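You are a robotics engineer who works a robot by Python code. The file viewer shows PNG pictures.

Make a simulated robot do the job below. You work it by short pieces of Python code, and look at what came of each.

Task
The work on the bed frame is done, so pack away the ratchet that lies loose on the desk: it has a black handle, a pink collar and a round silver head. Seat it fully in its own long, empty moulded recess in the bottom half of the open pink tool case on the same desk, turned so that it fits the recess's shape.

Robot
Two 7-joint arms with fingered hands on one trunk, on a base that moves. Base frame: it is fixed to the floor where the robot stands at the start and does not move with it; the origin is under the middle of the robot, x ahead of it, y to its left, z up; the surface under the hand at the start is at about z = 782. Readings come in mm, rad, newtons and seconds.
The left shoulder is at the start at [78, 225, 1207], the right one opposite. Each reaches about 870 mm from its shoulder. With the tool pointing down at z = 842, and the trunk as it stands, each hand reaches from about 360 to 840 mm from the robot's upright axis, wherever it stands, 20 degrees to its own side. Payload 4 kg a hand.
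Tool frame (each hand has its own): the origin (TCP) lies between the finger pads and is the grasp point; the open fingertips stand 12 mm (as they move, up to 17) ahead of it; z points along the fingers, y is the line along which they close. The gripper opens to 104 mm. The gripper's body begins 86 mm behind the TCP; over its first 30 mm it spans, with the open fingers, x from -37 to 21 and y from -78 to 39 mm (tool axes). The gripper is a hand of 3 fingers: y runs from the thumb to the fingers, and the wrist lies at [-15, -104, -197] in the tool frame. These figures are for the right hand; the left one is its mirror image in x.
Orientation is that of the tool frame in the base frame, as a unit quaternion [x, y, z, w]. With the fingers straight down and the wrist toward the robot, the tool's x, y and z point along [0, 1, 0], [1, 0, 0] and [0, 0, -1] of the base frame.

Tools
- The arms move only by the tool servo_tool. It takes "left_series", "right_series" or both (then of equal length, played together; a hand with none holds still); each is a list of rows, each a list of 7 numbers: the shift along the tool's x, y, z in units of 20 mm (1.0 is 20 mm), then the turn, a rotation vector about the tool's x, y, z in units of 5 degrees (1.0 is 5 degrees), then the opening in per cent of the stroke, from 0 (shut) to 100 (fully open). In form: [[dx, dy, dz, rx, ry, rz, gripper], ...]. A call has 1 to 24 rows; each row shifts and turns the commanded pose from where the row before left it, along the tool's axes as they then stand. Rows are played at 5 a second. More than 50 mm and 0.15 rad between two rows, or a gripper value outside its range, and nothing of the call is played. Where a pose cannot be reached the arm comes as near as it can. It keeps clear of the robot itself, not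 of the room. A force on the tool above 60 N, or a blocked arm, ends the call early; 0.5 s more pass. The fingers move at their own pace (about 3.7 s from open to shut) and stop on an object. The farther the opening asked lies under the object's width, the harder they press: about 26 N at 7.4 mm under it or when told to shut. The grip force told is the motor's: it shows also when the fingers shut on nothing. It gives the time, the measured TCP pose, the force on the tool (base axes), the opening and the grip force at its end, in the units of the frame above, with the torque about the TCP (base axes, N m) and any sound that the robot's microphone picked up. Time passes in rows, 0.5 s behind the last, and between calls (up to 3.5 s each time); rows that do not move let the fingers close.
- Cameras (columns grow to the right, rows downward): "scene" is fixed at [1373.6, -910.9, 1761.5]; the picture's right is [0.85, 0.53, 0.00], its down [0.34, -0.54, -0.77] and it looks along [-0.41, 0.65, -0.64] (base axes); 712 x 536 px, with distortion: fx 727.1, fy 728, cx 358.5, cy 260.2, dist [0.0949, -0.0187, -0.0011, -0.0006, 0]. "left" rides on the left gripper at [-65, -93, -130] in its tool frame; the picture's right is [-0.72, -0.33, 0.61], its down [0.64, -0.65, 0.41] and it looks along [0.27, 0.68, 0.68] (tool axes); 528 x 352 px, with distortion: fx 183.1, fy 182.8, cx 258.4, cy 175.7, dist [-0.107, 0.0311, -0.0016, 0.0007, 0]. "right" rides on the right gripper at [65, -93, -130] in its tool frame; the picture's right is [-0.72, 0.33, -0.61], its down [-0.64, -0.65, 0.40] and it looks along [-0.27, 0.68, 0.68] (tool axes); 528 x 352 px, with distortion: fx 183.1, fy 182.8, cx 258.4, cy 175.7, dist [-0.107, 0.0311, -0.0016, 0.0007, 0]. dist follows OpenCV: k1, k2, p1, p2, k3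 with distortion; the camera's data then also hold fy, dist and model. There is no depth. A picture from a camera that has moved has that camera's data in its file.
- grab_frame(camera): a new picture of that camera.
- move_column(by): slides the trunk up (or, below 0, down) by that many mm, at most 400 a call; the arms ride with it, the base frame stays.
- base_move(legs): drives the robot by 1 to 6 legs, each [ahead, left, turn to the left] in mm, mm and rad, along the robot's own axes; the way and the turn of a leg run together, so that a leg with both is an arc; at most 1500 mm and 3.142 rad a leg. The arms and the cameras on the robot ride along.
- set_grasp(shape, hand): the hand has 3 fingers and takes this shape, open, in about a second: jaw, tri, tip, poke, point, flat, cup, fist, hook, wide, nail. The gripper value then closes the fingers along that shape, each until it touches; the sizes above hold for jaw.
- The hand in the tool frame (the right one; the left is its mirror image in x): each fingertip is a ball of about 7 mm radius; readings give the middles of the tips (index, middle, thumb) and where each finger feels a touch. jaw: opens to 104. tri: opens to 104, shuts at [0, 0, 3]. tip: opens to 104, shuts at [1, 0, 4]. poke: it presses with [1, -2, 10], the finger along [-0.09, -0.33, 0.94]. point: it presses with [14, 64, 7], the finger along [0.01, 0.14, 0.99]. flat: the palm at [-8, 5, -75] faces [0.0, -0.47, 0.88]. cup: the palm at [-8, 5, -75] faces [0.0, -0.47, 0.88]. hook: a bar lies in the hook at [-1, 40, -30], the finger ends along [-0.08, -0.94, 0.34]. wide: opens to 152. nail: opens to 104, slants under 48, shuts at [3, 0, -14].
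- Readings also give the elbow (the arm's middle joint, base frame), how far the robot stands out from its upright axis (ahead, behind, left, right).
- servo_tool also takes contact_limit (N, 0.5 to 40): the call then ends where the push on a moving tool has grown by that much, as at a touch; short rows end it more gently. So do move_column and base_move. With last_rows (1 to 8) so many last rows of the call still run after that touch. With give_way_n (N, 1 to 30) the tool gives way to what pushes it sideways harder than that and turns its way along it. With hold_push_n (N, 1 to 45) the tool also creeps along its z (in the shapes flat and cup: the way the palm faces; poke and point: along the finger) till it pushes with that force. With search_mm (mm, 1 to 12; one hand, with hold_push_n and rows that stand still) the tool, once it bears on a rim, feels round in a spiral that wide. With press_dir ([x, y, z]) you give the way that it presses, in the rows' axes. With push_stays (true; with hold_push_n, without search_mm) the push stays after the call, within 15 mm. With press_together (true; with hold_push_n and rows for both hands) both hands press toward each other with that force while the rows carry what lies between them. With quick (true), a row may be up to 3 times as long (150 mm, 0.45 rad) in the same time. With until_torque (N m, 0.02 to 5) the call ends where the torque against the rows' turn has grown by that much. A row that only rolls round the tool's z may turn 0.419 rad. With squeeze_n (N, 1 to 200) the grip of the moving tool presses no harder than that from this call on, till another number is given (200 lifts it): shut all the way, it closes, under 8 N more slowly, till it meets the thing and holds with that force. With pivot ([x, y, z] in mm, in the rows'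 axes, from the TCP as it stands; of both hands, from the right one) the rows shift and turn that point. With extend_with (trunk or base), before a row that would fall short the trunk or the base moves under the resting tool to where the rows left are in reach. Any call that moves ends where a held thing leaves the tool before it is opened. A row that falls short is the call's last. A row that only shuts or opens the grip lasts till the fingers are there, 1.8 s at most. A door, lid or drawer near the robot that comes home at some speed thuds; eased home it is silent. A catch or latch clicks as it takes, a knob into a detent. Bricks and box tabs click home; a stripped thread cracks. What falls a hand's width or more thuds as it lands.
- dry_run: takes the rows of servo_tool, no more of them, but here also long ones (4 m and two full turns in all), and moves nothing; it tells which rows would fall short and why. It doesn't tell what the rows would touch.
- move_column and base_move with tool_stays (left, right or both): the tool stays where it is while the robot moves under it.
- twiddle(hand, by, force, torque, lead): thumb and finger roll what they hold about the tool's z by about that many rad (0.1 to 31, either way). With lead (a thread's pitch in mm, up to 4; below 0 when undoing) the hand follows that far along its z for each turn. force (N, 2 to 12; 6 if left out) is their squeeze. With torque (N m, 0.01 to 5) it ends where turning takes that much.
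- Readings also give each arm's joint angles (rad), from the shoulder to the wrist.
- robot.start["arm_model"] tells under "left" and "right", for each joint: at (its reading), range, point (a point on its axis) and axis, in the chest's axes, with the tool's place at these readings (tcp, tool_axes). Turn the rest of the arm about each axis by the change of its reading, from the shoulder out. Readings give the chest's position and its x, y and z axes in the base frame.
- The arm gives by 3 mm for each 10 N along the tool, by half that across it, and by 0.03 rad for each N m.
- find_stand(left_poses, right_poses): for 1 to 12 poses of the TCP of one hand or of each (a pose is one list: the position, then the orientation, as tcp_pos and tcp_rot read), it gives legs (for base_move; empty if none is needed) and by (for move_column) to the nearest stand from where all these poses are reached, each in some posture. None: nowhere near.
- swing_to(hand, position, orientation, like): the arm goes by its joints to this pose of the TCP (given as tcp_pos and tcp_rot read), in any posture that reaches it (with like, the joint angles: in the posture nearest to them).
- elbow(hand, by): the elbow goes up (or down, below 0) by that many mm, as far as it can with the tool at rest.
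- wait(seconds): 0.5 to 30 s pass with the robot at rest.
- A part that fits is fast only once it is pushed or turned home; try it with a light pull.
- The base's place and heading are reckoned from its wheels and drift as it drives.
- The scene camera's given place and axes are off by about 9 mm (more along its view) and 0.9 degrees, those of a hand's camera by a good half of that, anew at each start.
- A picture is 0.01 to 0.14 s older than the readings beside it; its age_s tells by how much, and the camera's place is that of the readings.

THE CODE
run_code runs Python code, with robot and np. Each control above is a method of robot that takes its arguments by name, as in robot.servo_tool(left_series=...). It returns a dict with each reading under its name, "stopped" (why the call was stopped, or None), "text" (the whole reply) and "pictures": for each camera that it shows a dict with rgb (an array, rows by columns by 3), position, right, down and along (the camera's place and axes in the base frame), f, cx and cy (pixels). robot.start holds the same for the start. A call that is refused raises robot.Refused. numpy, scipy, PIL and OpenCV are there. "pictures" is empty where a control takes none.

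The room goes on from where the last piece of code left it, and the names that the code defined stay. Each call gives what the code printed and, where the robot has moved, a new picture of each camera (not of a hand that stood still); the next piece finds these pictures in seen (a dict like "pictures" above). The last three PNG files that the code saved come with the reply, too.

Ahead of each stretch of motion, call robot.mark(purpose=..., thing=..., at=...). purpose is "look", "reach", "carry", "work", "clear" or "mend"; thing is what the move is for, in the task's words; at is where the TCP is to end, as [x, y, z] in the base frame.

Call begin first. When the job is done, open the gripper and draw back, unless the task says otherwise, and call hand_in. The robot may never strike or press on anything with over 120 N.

Request:
begin()

```text
The code runs in /workdir/runs/start0.
clock: 0.0
left_tcp_pos: [490.6, 157.4, 984.5]
left_tcp_rot: [0.707, 0.707, 0.0, -0.001]
left_contact_force: [-0.4, -1.0, -0.8]
left_torque: [0.01, -0.02, 0.0]
left_finger_gap: 103.7
left_gripper_force: 0.0
left_shape: jaw
left_fingertips: [[-5.7, 57.6, 2.5], [10.9, 59.1, 4.3], [0.1, -59.3, 1.6]]
left_joint angles: [0.375, 0.197, -0.15, 2.316, 0.106, -2.009, 0.342]
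left_elbow: [221.9, 272.0, 926.3]
right_tcp_pos: [455.7, -316.9, 992.4]
right_tcp_rot: [0.707, 0.707, -0.001, -0.001]
right_contact_force: [0.1, 0.0, 1.0]
right_torque: [0.01, -0.03, 0.01]
right_finger_gap: 103.8
right_gripper_force: 0.1
right_shape: jaw
right_fingertips: [[5.6, 58.6, 3.4], [-10.9, 59.0, 4.0], [-0.8, -59.3, 2.1]]
right_joint angles: [0.052, 1.253, 0.026, 2.363, 0.949, -1.381, 0.766]
right_elbow: [112.2, -529.9, 1110.5]
trunk travel left (down, up): [-621.0, 319.0]
robot x, y, heading: [3.5, 1.0, -0.001]
stands out: [567.0, 305.0, 333.0, 609.0]
chest position: [2.1, -0.8, 1205.7]
chest axes: [[1.0, 0.0, -0.0018], [0.0, 1.0, 0.0011], [0.0018, -0.0011, 1.0]]
at 0 s; pictures: scene, right, left
```

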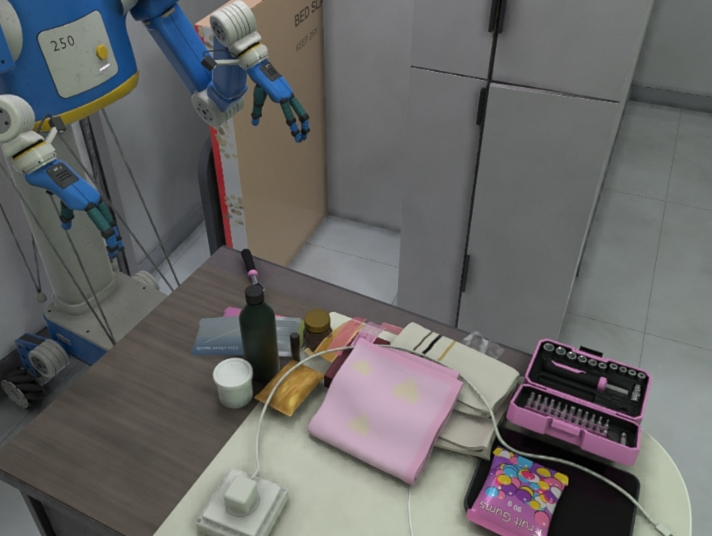

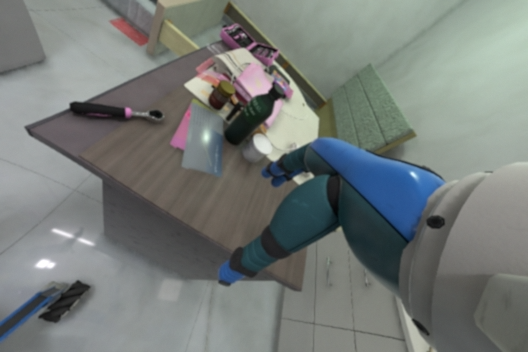

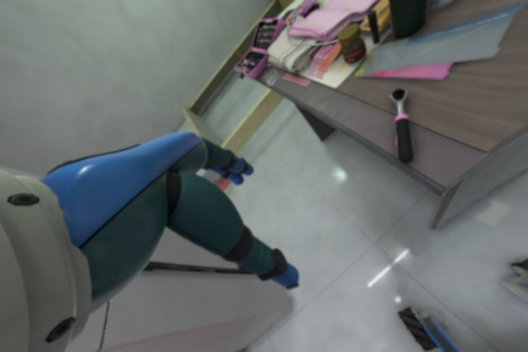

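```python
import numpy as np, cv2
from PIL import Image
from scipy.spatial.transform import Rotation as Rot
S=robot.start
print(S.keys())
for k,p in S['pictures'].items():
    print(k,{a:(b if a!='rgb' else b.shape) for a,b in p.items()})
print(S['arm_model'])
def crop(p,box,scale,name):
    im=Image.fromarray(p['rgb']).crop(box)
    im=im.resize((int(im.width*scale),int(im.height*scale)),Image.BICUBIC); im.save(name)
P0=S['pictures']
crop(P0['scene'],(490,320,670,480),6,'a.png')
crop(P0['scene'],(180,230,360,400),6,'b.png')
crop(P0['left'],(220,0,528,200),4,'c.png')
```

```text
dict_keys(['stopped', 'text', 'clock', 'left_tcp_pos', 'left_tcp_rot', 'left_contact_force', 'left_torque', 'left_finger_gap', 'left_gripper_force', 'left_shape', 'left_fingertips', 'left_joint angles', 'left_elbow', 'right_tcp_pos', 'right_tcp_rot', 'right_contact_force', 'right_torque', 'right_finger_gap', 'right_gripper_force', 'right_shape', 'right_fingertips', 'right_joint angles', 'right_elbow', 'trunk travel left (down, up)', 'robot x, y, heading', 'stands out', 'chest position', 'chest axes', 'pictures', 'arm_model'])
scene {'position': array([1373.6, -910.9, 1761.5]), 'right': array([0.8463, 0.5326, 0.    ]), 'down': array([ 0.3402, -0.5406, -0.7695]), 'along': array([-0.4098,  0.6512, -0.6387]), 'f': 727.1, 'cx': 358.5, 'cy': 260.2, 'fy': 728.0, 'dist': array([ 0.0949, -0.0187, -0.0011, -0.0006,  0.    ]), 'model': 'radial', 'age_s': 0.13, 'rgb': (536, 712, 3)}
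right {'position': array([ 363.1, -253. , 1123.1]), 'right': array([ 0.3271, -0.7191,  0.6131]), 'down': array([-0.6531, -0.6409, -0.4032]), 'along': array([ 0.683 , -0.2687, -0.6794]), 'f': 183.1, 'cx': 258.4, 'cy': 175.7, 'fy': 182.8, 'dist': array([-0.107 ,  0.0311, -0.0016,  0.0007,  0.    ]), 'model': 'radial', 'age_s': 0.031, 'rgb': (352, 528, 3)}
left {'position': array([ 398.8,   93.7, 1115. ]), 'right': array([-0.3278, -0.7185, -0.6136]), 'down': array([-0.654 ,  0.6412, -0.4014]), 'along': array([ 0.6819,  0.2697, -0.68  ]), 'f': 183.1, 'cx': 258.4, 'cy': 175.7, 'fy': 182.8, 'dist': array([-0.107 ,  0.0311, -0.0016,  0.0007,  0.    ]), 'model': 'radial', 'age_s': 0.018, 'rgb': (352, 528, 3)}
{'left': {'at': [0.37559, 0.1967, -0.1494, 2.31553, 0.10559, -2.00905, 0.34296], 'range': [[-1.15192, 2.96706], [-0.40143, 2.56563], [-2.56563, 2.56563], [0.03491, 2.51327], [-2.86234, 2.86234], [-2.00713, 2.00713], [-3.00197, 3.00197]], 'point': [[67.8, 156.4, 0.8], [75.4, 225.9, 2.1], [110.6, 242.6, -85.6], [220.1, 274.0, -280.8], [290.1, 241.6, -207.1], [382.3, 175.6, -21.4], [415.5, 175.5, -65.2]], 'axis': [[0.0005, -0.9557, -0.2944], [0.9296, -0.108, 0.3523], [-0.3665, -0.1739, 0.914], [-0.1754, -0.9519, -0.2515], [-0.4235, 0.3035, -0.8536], [-0.2681, -0.942, -0.202], [-0.6039, 0.001, 0.7971]], 'slides': [False, False, False, False, False, False, False], 'tcp': [487.2, 160.3, -218.3], 'tool_axes': [[0.0, 1.0, -0.0012], [1.0, 0.0, 0.0026], [0.0026, -0.0012, -1.0]]}, 'right': {'at': [0.05271, 1.25367, 0.0267, 2.36283, 0.94911, -1.38003, 0.76568], 'range': [[-1.15192, 2.96706], [-0.40143, 2.56563], [-2.56563, 2.56563], [0.03491, 2.51327], [-2.86234, 2.86234], [-2.00713, 2.00713], [-3.00197, 3.00197]], 'point': [[67.8, -153.6, 1.2], [68.9, -223.6, 1.3], [71.9, -314.9, -28.5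], [108.7, -527.5, -95.6], [200.1, -477.6, -72.3], [347.7, -329.3, -12.5], [380.9, -329.3, -56.3]], 'axis': [[-0.0005, -0.955, 0.2966], [-0.9985, -0.0156, -0.0521], [0.031, -0.9502, -0.31], [-0.0713, -0.3114, 0.9476], [0.6782, 0.6815, 0.275], [0.553, -0.7197, 0.4197], [0.6038, -0.0009, -0.7971]], 'slides': [False, False, False, False, False, False, False], 'tcp': [452.6, -314.4, -209.5], 'tool_axes': [[-0.0009, 1.0, -0.0018], [1.0, 0.0009, 0.0025], [0.0025, -0.0018, -1.0]]}}
at 0 s; pictures: a.png, b.png, c.png
```

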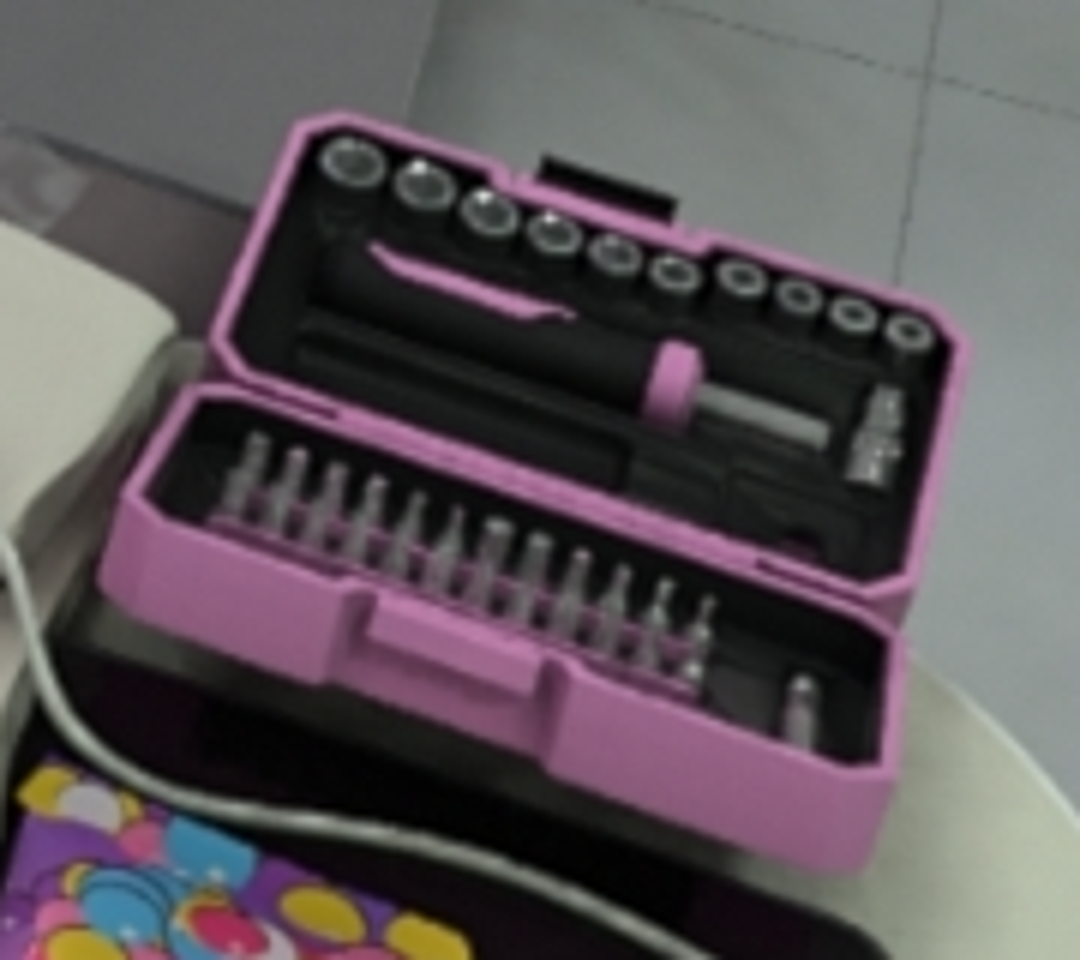

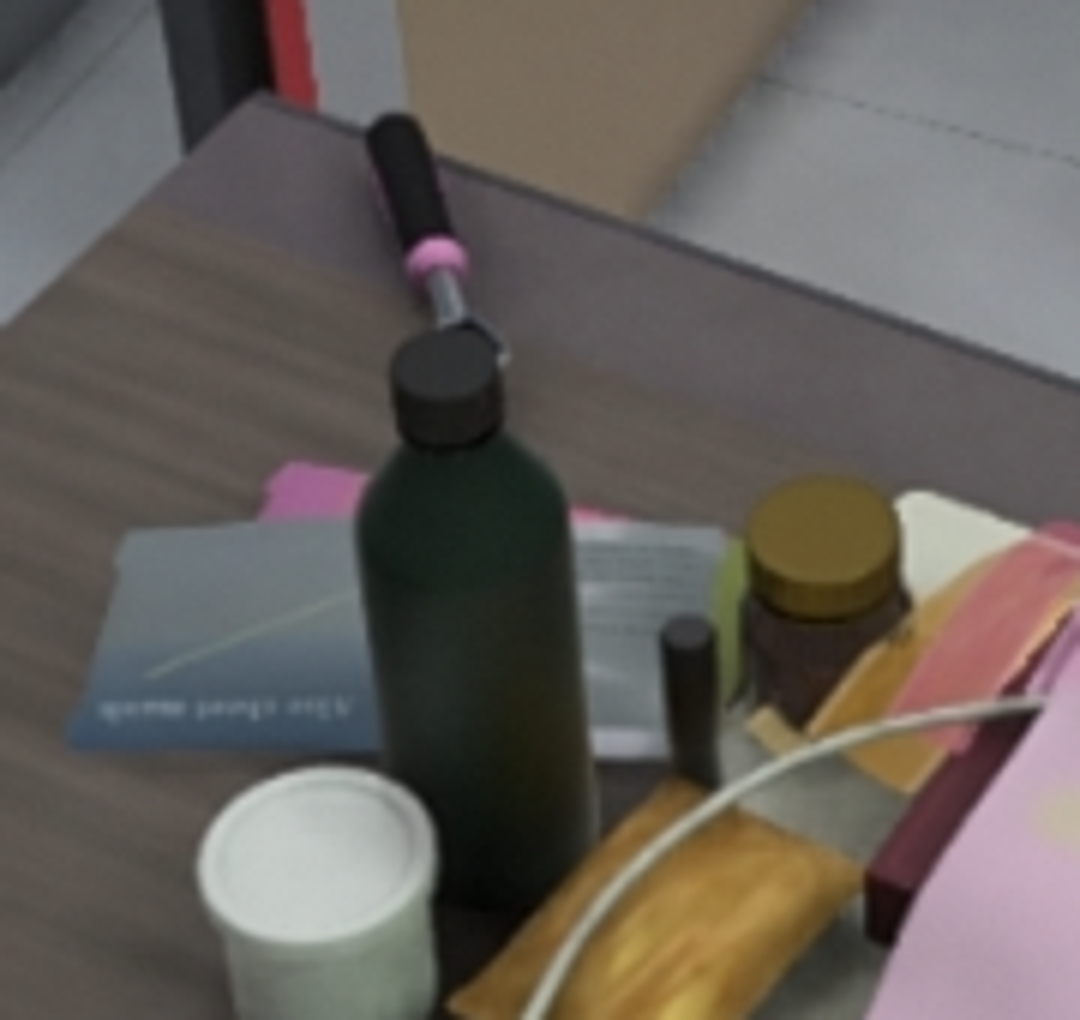

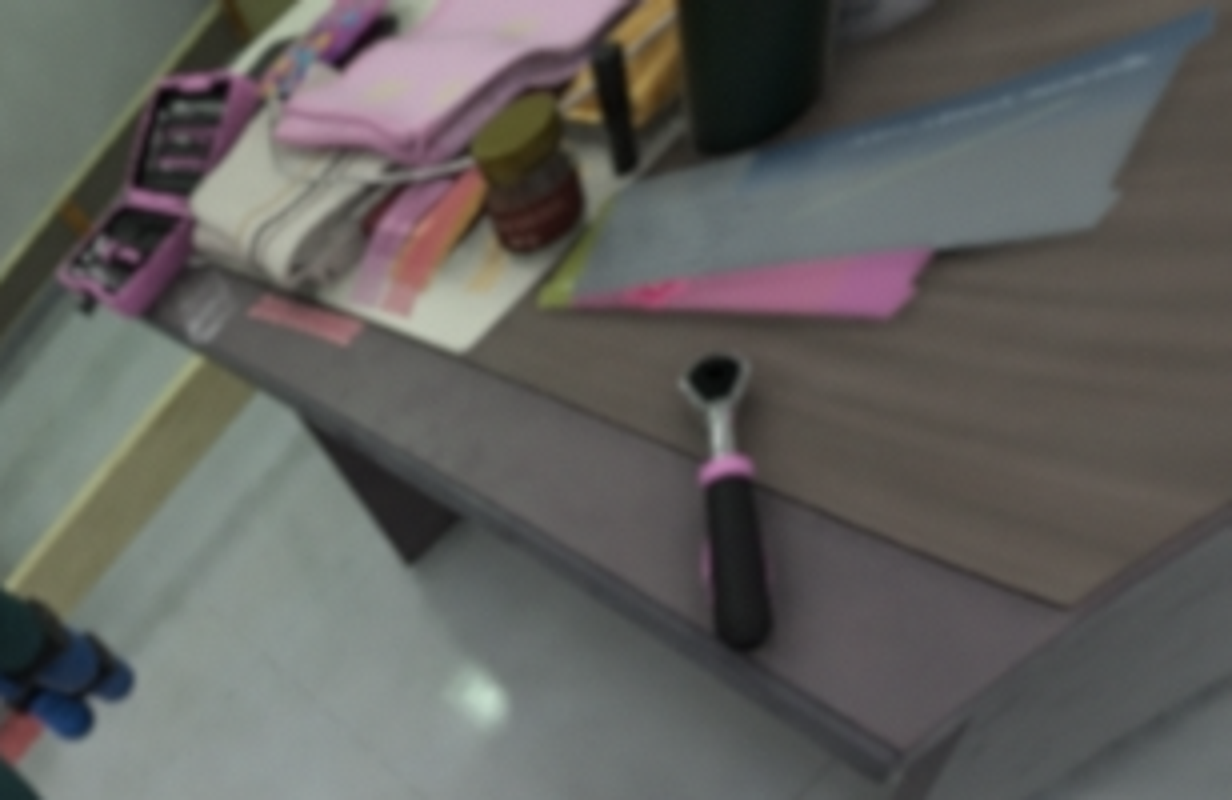

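```python
def KD(p): return np.array([[p['f'],0,p['cx']],[0,p['fy'],p['cy']],[0,0,1.]]),np.array(p['dist'],float)
def RM(p): return np.stack([p['right'],p['down'],p['along']],1)
def ray(p,uv):
    K,D=KD(p)
    n=cv2.undistortPointsIter(np.array([[uv]],float),K,D,None,None,(cv2.TERM_CRITERIA_COUNT|cv2.TERM_CRITERIA_EPS,200,1e-10))[0,0]
    d=RM(p)@np.array([n[0],n[1],1.]); return np.array(p['position'],float),d/np.linalg.norm(d)
def onz(p,uv,z):
    o,d=ray(p,uv); return o+d*(z-o[2])/d[2]
def proj(p,X):
    K,D=KD(p); X=np.atleast_2d(np.array(X,float)); c=(X-p['position'])@RM(p)
    return cv2.projectPoints(c,np.zeros(3),np.zeros(3),K,D)[0][:,0]
def tri(*obs):
    A=np.zeros((3,3));b=np.zeros(3);rs=[ray(p,uv) for p,uv in obs]
    for o,d in rs:
        M=np.eye(3)-np.outer(d,d);A+=M;b+=M@o
    X=np.linalg.solve(A,b)
    return X.round(1),[round(float(np.linalg.norm(np.cross(X-o,d))),1) for o,d in rs]
def ortho(p,x0,x1,y0,y1,z,s,name=None,grid=50):
    # picture: x to the right, y up
    xs=np.arange(x0,x1,1/s); ys=np.arange(y1,y0,-1/s)
    X,Y=np.meshgrid(xs,ys); pts=np.stack([X.ravel(),Y.ravel(),np.full(X.size,z)],1)
    c=(pts-p['position'])@RM(p); K,D=KD(p)
    x=c[:,0]/c[:,2];y=c[:,1]/c[:,2];r2=x*x+y*y
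    f=1+D[0]*r2+D[1]*r2*r2
    xd=x*f+2*D[2]*x*y+D[3]*(r2+2*x*x); yd=y*f+D[2]*(r2+2*y*y)+2*D[3]*x*y
    u=(xd*K[0,0]+K[0,2]);v=(yd*K[1,1]+K[1,2]); u[c[:,2]<=0]=-99
    im=cv2.remap(p['rgb'],u.reshape(X.shape).astype('f4'),v.reshape(X.shape).astype('f4'),cv2.INTER_CUBIC)
    if grid:
        for gx in np.arange(np.ceil(x0/grid)*grid,x1,grid):
            c_=int((gx-x0)*s); cv2.line(im,(c_,0),(c_,8),(255,255,0),1); cv2.putText(im,str(int(gx)),(c_+2,20),0,0.4,(255,255,0))
            for gy in np.arange(np.ceil(y0/grid)*grid,y1,grid):
                cv2.circle(im,(c_,int((y1-gy)*s)),1,(255,255,0),-1)
        for gy in np.arange(np.ceil(y0/grid)*grid,y1,grid):
            r_=int((y1-gy)*s); cv2.putText(im,str(int(gy)),(2,r_+4),0,0.4,(255,255,0))
    if name: Image.fromarray(im).save(name)
    return im
crop(P0['right'],(10,10,330,200),4,'a.png')
sc,L,R_=P0['scene'],P0['left'],P0['right']
print('collar',tri((sc,(180+437/6-.5,230+260/6-.5)),(L,(220+727/4-.5,470/4-.5)),(R_,(128,112))))
print('corner',tri((sc,(180+262/6-.5,230+92/6-.5)),(L,(220+897/4-.5,757/4-.5)),(R_,(26,127))))
ortho(sc,300,1500,-750,250,782,1,'b.png',100)
```

```text
collar (array([591.6, -76.1, 791.1]), [3.8, 2.1, 5.1])
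corner (array([465.4, -22.2, 774.5]), [3.8, 0.9, 3.9])
at 0 s; pictures: a.png, b.png
```

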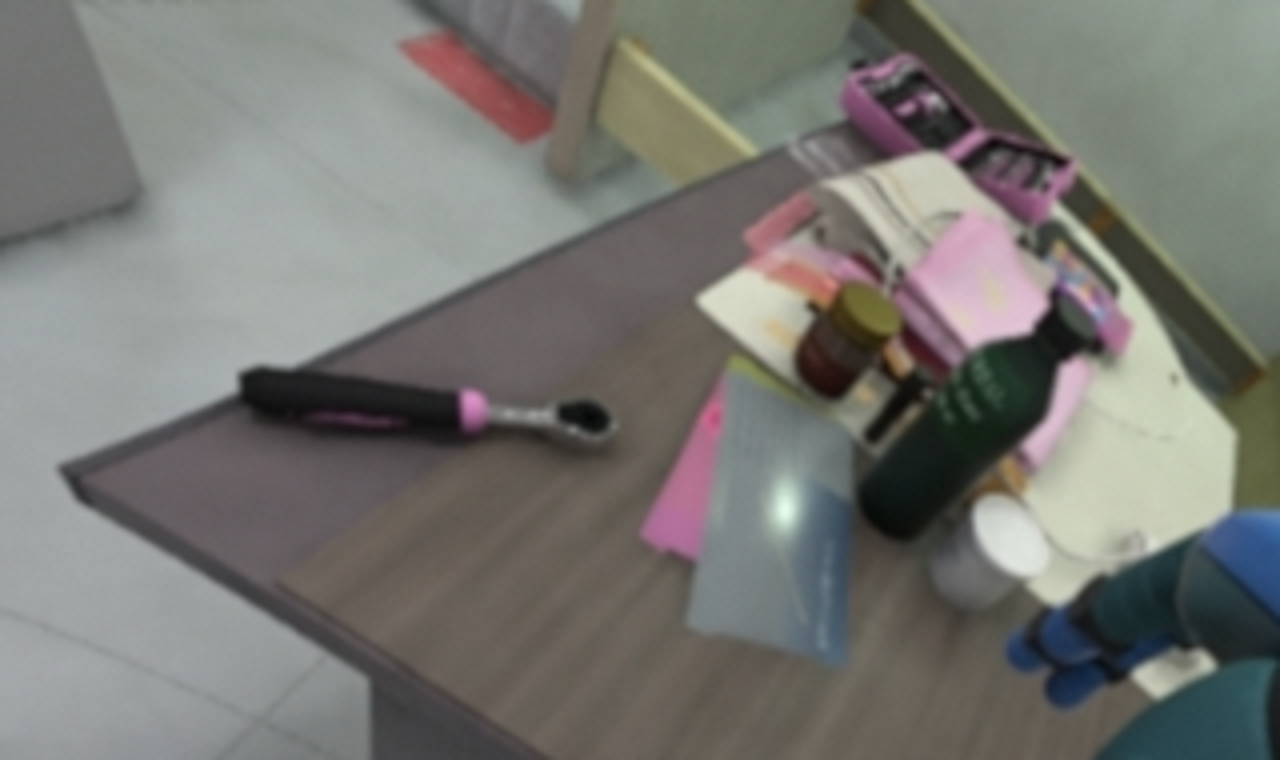

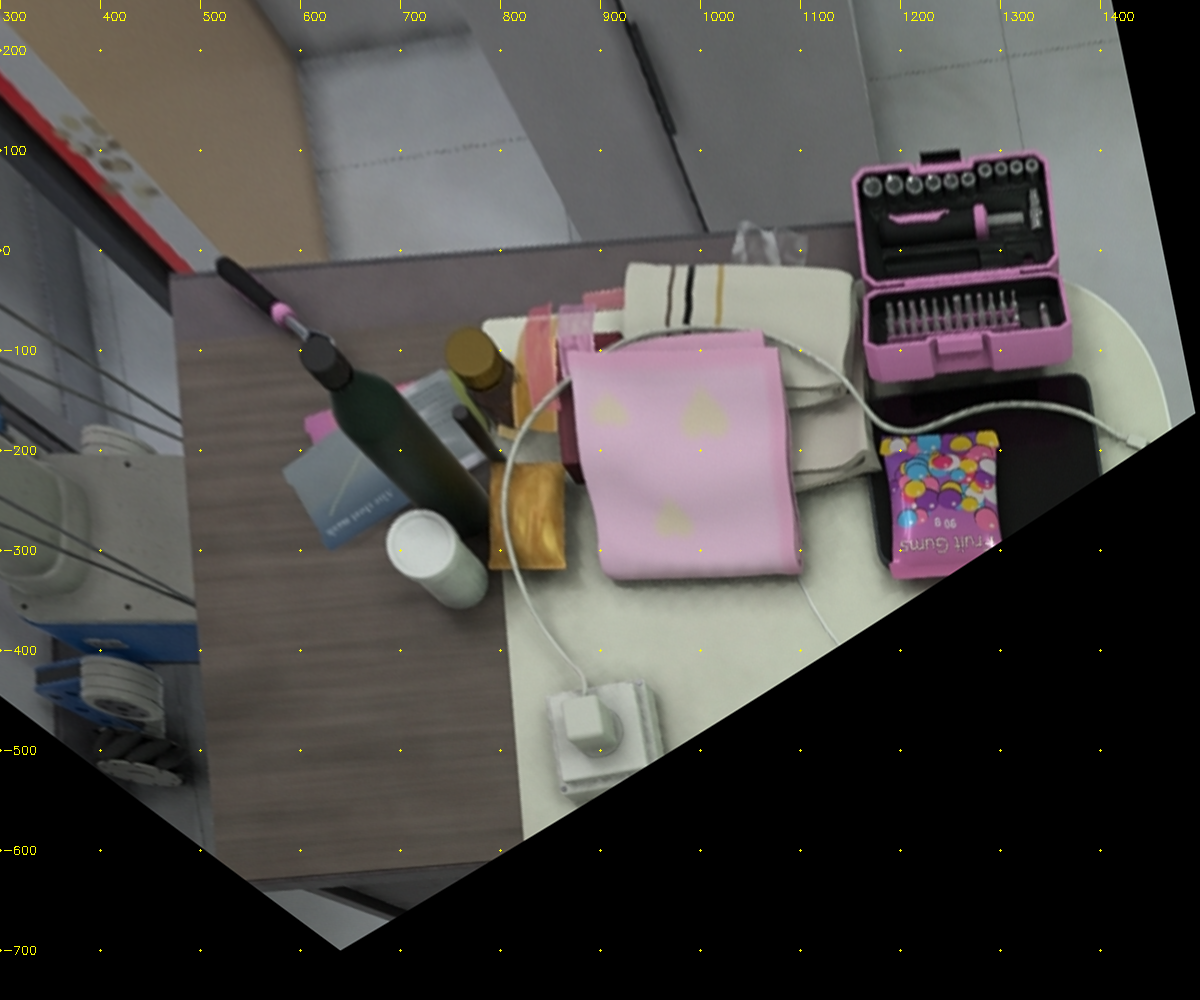

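```python
ortho(sc,-900,2400,-900,2200,0,0.35,'a.png',200)
ortho(L,-600,2700,-900,2200,0,0.35,'b.png',200)
ortho(R_,-600,2700,-900,2200,0,0.35,'c.png',200)
for n,uv in dict(boxfar=(327,214),boxedge=(289,265),wardL=(396,303),wardR=(558,340),wardR2=(560,338)).items(): print(n,onz(sc,uv,0).round())
```

```text
code2:28: RuntimeWarning: overflow encountered in cast
  im=cv2.remap(p['rgb'],u.reshape(X.shape).astype('f4'),v.reshape(X.shape).astype('f4'),cv2.INTER_CUBIC)
boxfar [ -24. 1067.    0.]
boxedge [ 37. 722.  -0.]
wardL [482. 755.   0.]
wardR [1027.  887.    0.]
wardR2 [1029.  899.    0.]
at 0 s; pictures: a.png, b.png, c.png
```

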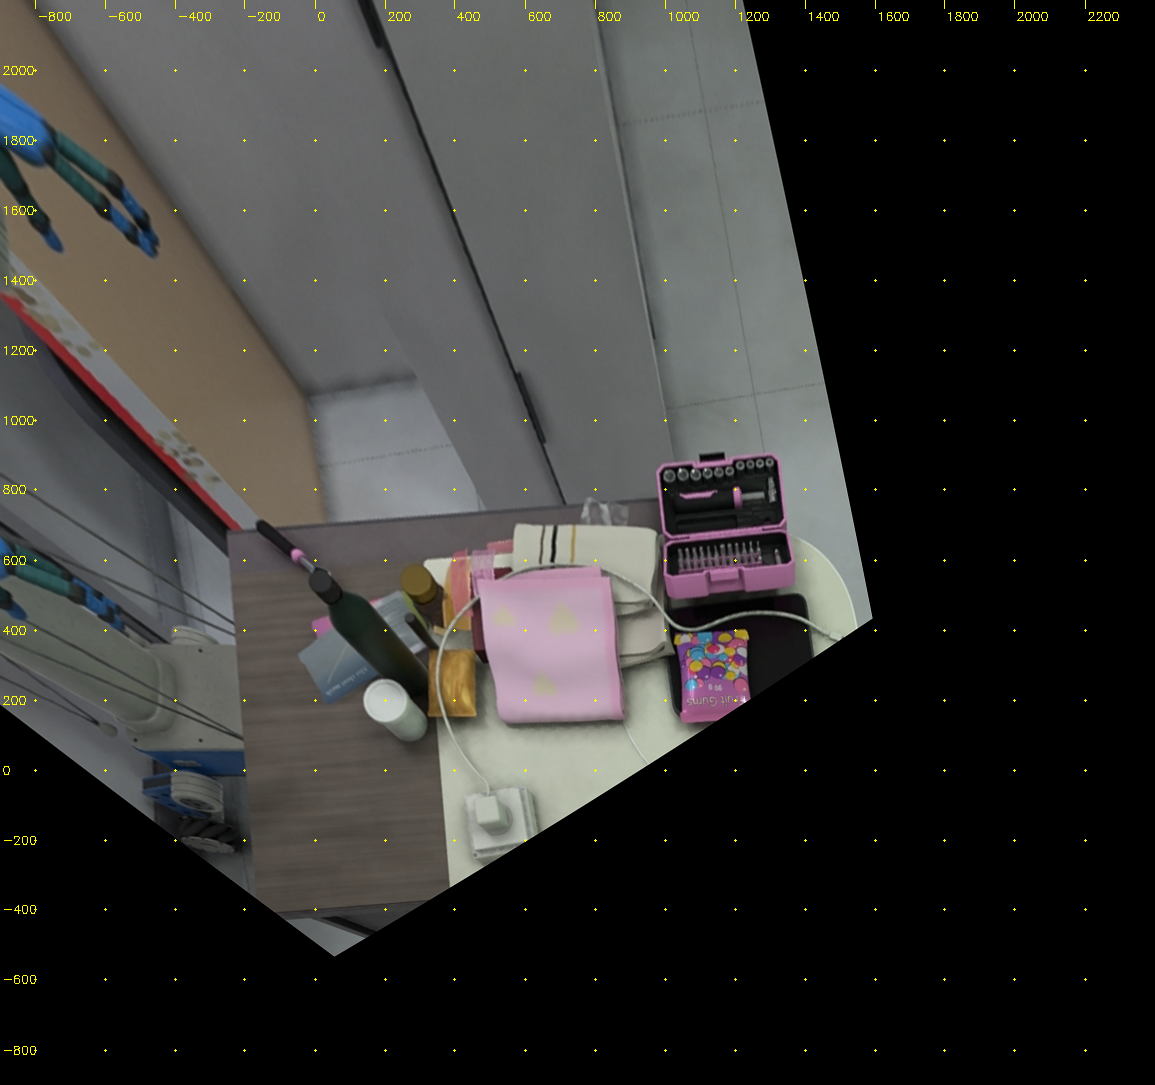

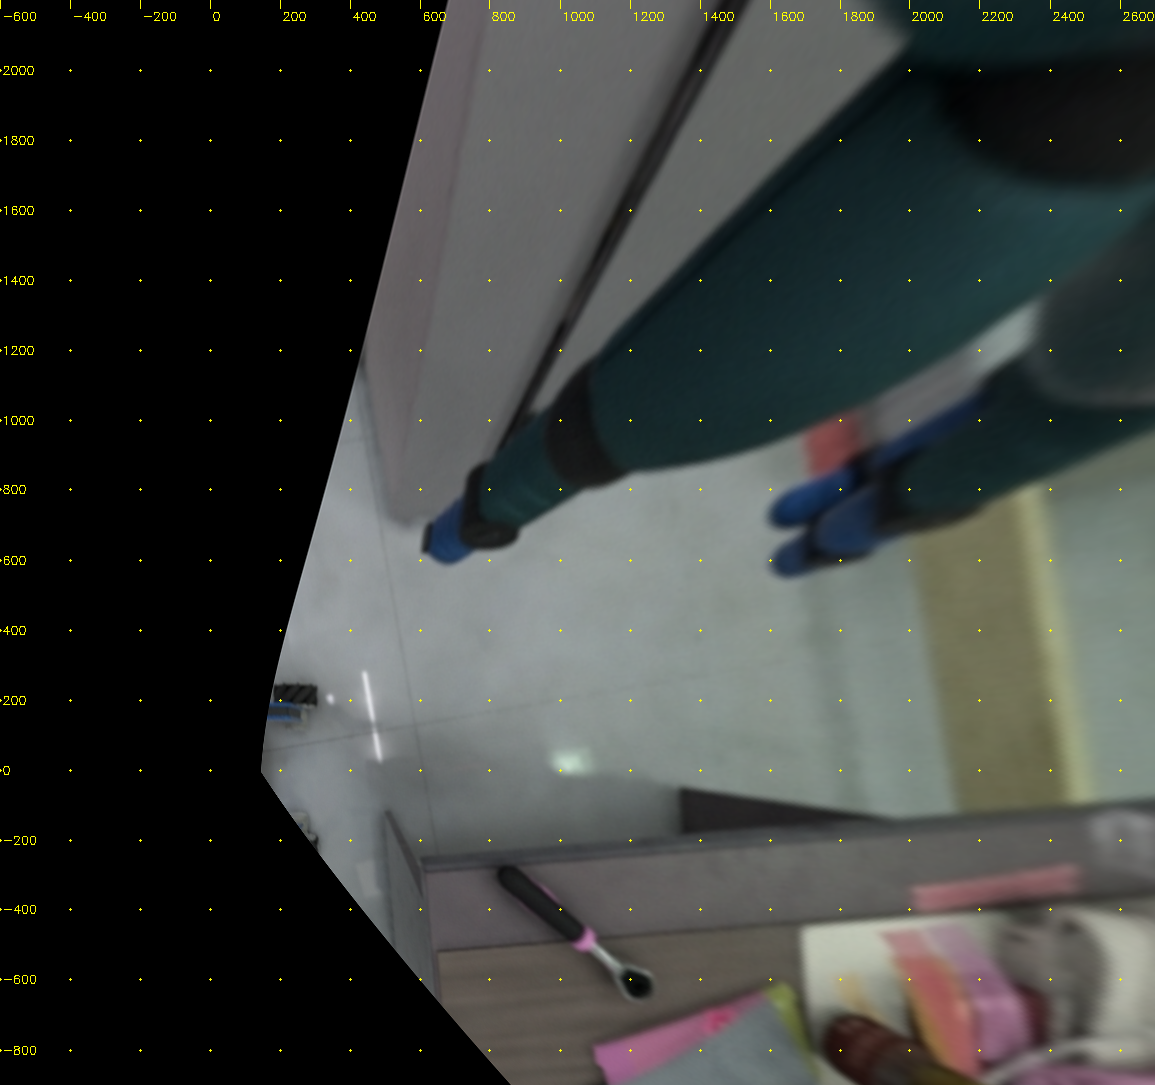

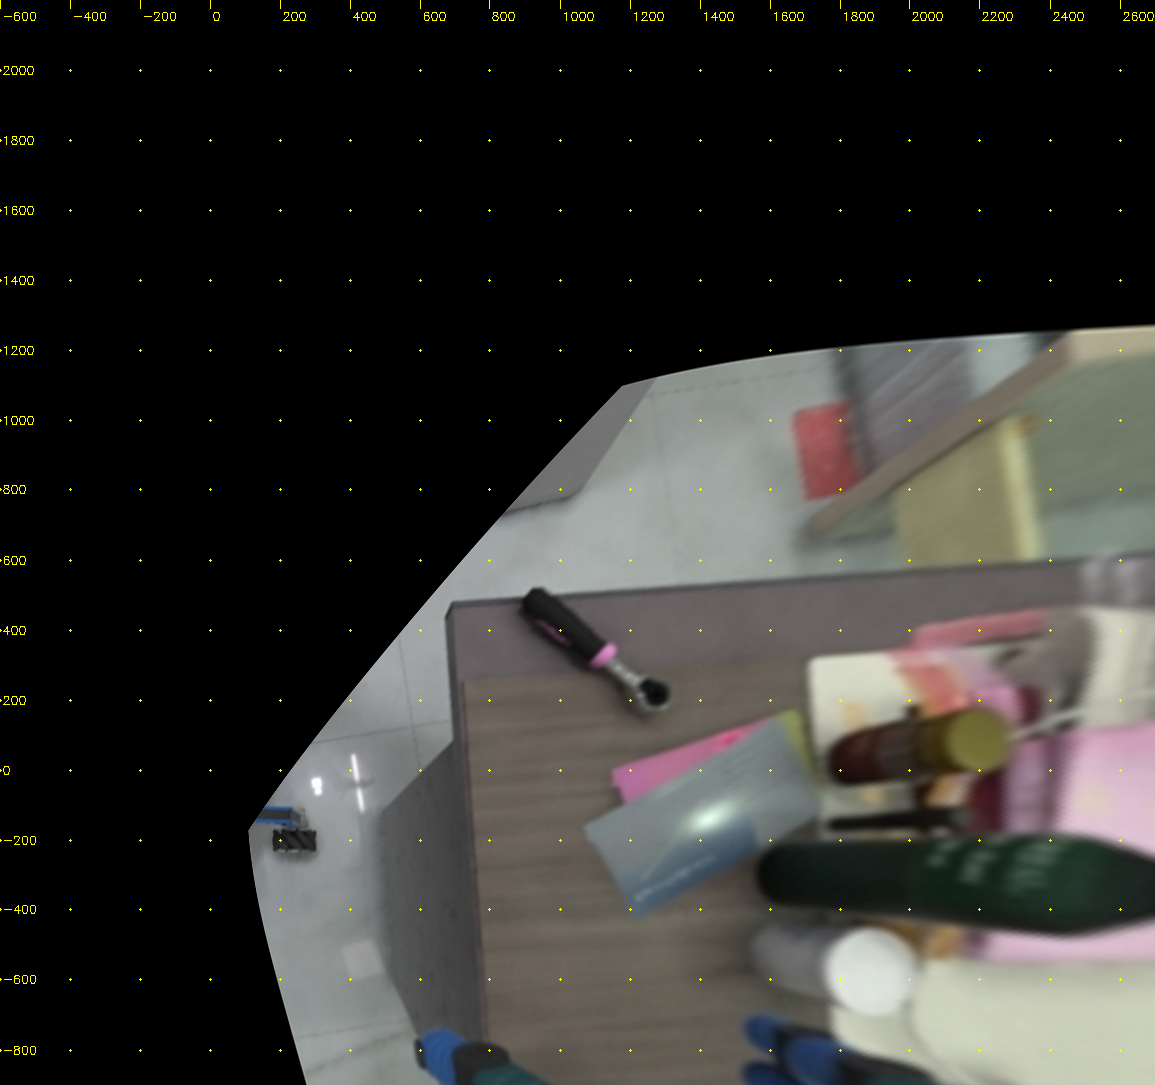

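```python
def grab(cam,n=8):
    ims=[]
    for i in range(n):
        r=robot.grab_frame(camera=cam); p=r['pictures'][cam]; ims.append(p['rgb'].astype(float))
    q=dict(p); q['avg']=np.mean(ims,0); q['rgb']=np.clip(q['avg'].round(),0,255).astype('u1'); q['sd']=np.std(ims,0).mean(); return q
def gam(p,g=0.5,gain=1.0):
    q=dict(p); a=p.get('avg',p['rgb'].astype(float)); q['rgb']=np.clip(255*(gain*a/255)**g,0,255).astype('u1'); return q
sc=grab('scene',12); print(sc['sd'])
r=robot.grab_frame(camera='scene'); print(r['text'])
crop(gam(sc,0.7,3),(510,330,660,440),8,'a.png')
L=grab('left');R_=grab('right')
crop(gam(L,0.8,1.3),(225,5,305,95),10,'b.png')
crop(gam(R_,0.8,1.3),(210,15,290,75),12,'c.png')
```

```text
0.7168199658727421
taken
at 0 s; pictures: a.png, b.png, c.png
```

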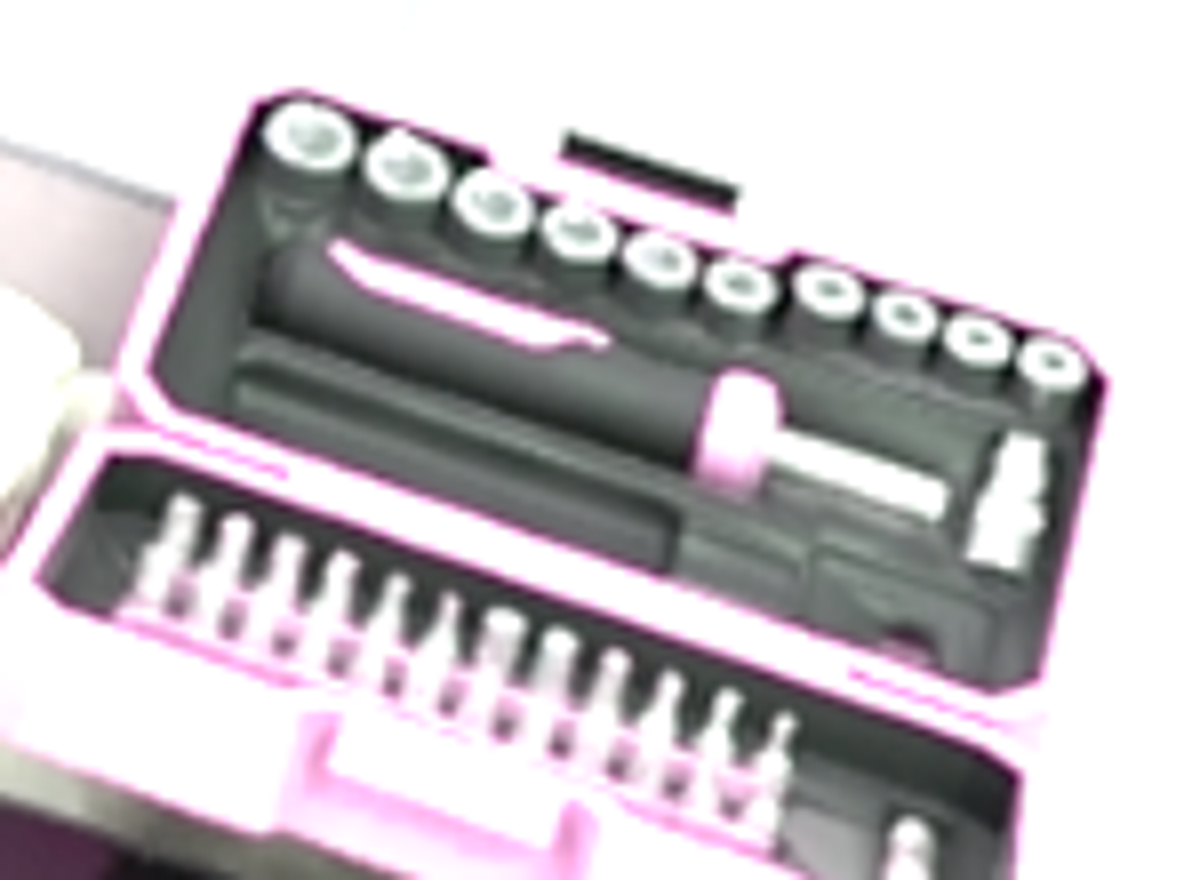

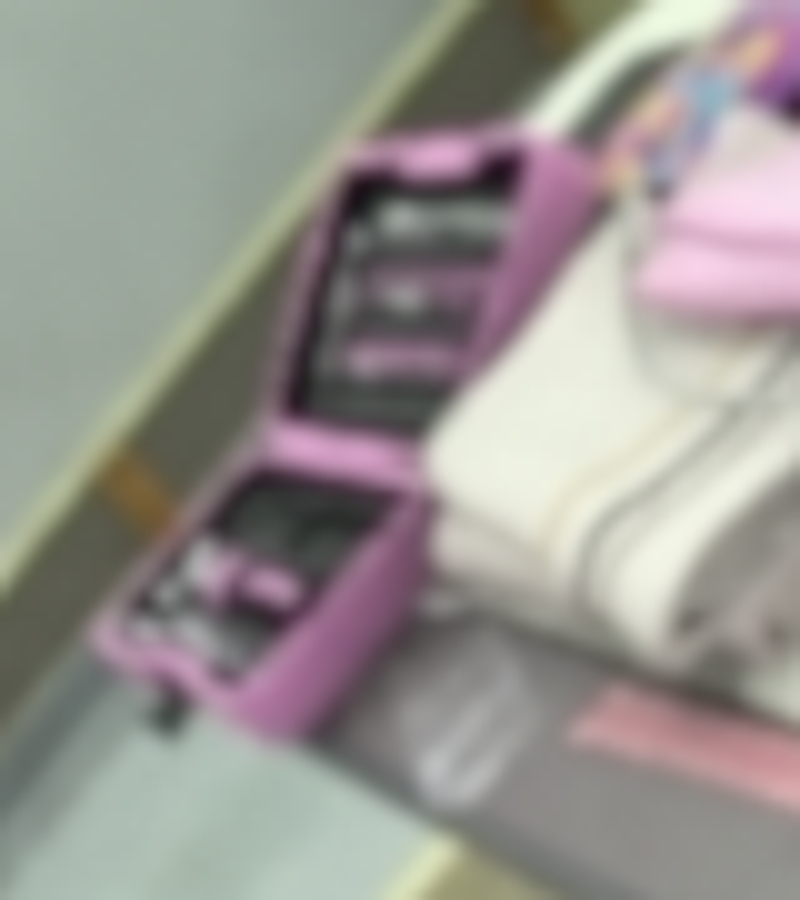

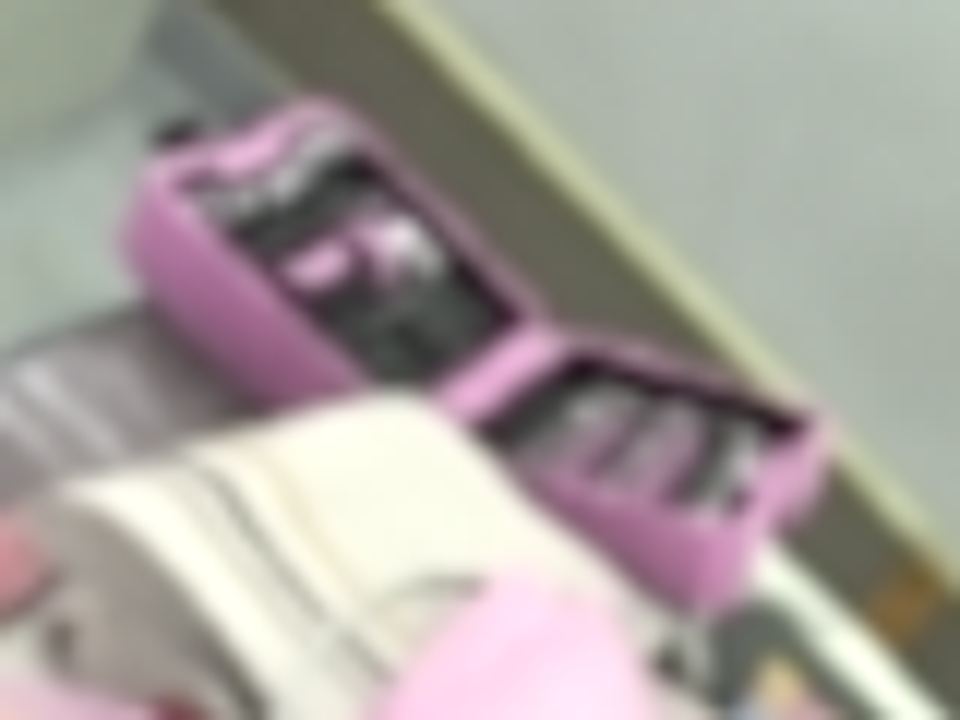

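```python
def cp(box,s,x,y): return (box[0]+x/s-.5,box[1]+y/s-.5)
bs=lambda x,y:cp((490,320),6,x,y); bl=lambda x,y:cp((225,5),10,x,y); br=lambda x,y:cp((210,15),12,x,y)
print('front far',tri((sc,bs(955,320)),(L,bl(100,632)),(R_,br(315,105))))
print('front near',tri((sc,bs(318,120)),(L,bl(232,705)),(R_,br(158,175))))
print('hinge far',tri((sc,bs(890,600)),(L,bl(268,435)),(R_,br(548,330))))
print('lid far',tri((sc,bs(870,775)),(L,bl(345,160)),(R_,br(820,415))))
print('lid near',tri((sc,bs(145,510)),(L,bl(535,140)),(R_,br(760,535))))
print('collar',tri((sc,bs(675,365)),(L,bl(220,572)),(R_,br(362,240))))
print('latch',tri((sc,bs(608,183)),(L,bl(168,718)),(R_,br(175,135))))
crop(gam(L,0.7,1.3),(375,80,430,170),11,'a.png')
crop(gam(R_,0.7,1.3),(60,90,175,135),11,'b.png')
print('bottle top',tri((sc,cp((180,230),6,447,365)),(R_,cp((10,10),4,1075,315))))
# cardboard box near edge
a=onz(sc,(327,214),0);b=onz(sc,(289,265),0);n=np.cross(b-a,[0,0,1]);n/=np.linalg.norm(n)
for uv in [(246,245),(233,125),(240,190)]:
    o,d=ray(sc,uv);print('box edge',(o+d*((a-o)@n)/(d@n)).round())
ims=[ortho(gam(p,0.7,1.3),490,670,-150,20,794,3,None,20) for p in (sc,L,R_)]
Image.fromarray(np.hstack(ims)).save('c.png')
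```

```text
front far (array([1343. ,   68.6,  810.1]), [1.2, 10.8, 10.3])
front near (array([1166.1,   48.2,  810.8]), [3.9, 11.4, 9.3])
hinge far (array([1354.8,  -47.9,  812.8]), [3.7, 8.2, 11.3])
lid far (array([1366.7, -149.1,  864.7]), [2.9, 9.2, 11.4])
lid near (array([1192. , -171.5,  867.4]), [4.5, 9.9, 12.6])
collar (array([1283.1,   11.7,  808. ]), [2.0, 11.3, 10.7])
latch (array([1243. ,   74.8,  798.6]), [3.3, 7.0, 9.8])
bottle top (array([ 761.7, -262.3,  967.1]), [4.8, 4.8])
box edge [ 85. 455. 295.]
box edge [ 82. 468. 723.]
box edge [ 84. 461. 505.]
at 0 s; pictures: a.png, b.png, c.png
```

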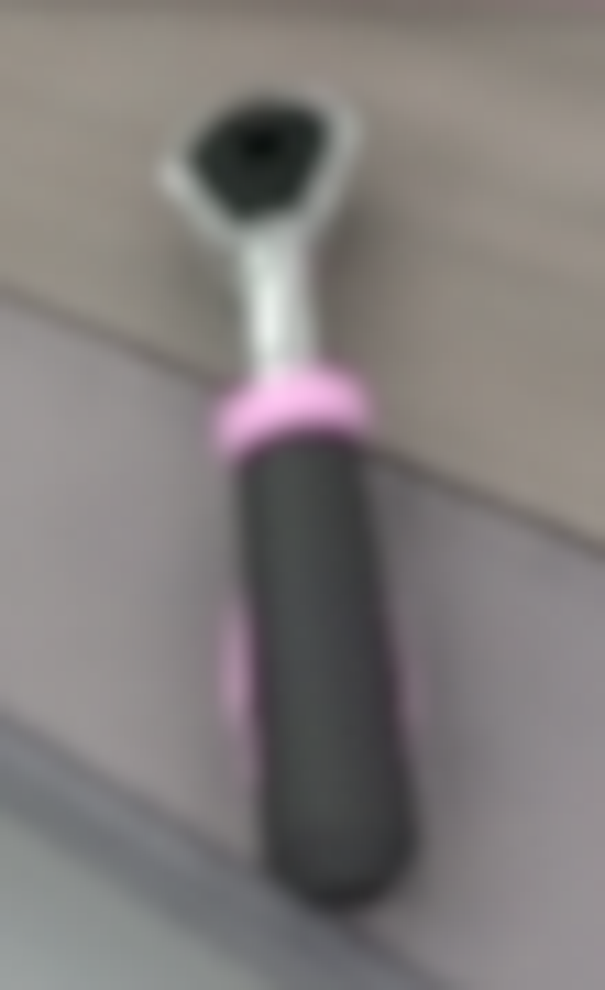

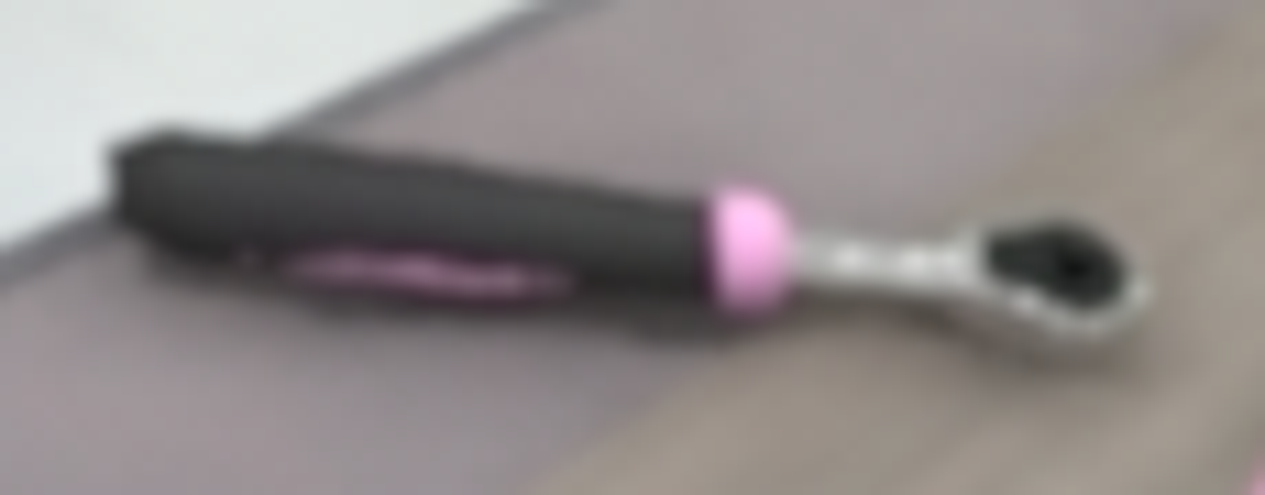

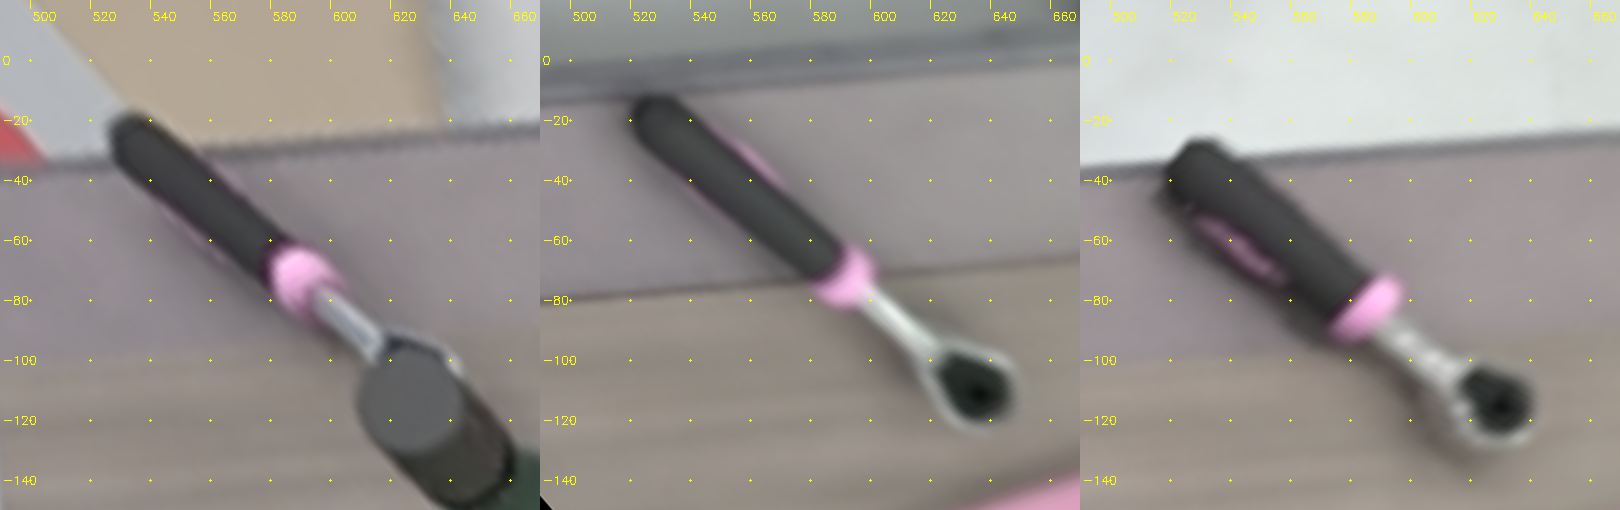

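```python
sc=grab('scene',30)
def stretch(p,lo,hi):
    q=dict(p); a=p.get('avg',p['rgb'].astype(float)); q['rgb']=np.clip(255*(a-lo)/(hi-lo),0,255).astype('u1'); return q
print(sc['avg'][370:410,600,1].round())
crop(stretch(sc,5,55),(520,345,660,425),10,'a.png')
ortho(stretch(sc,5,60),1150,1380,-90,100,815,6,'b.png',20)
crop(gam(sc,0.8,1.3),(0,0,330,430),3,'c.png')
```

```text
[ 19.  20.  23.  28.  26.  19.  26.  72. 100. 120. 124. 123. 119. 112.
 101.  93.  81.  68.  52.  40.  32.  34.  28.  28.  32.  31.  31.  26.
  30.  36.  33.  30.  29.  30.  41.  58. 102. 115. 107.  98.]
at 0 s; pictures: a.png, b.png, c.png
```

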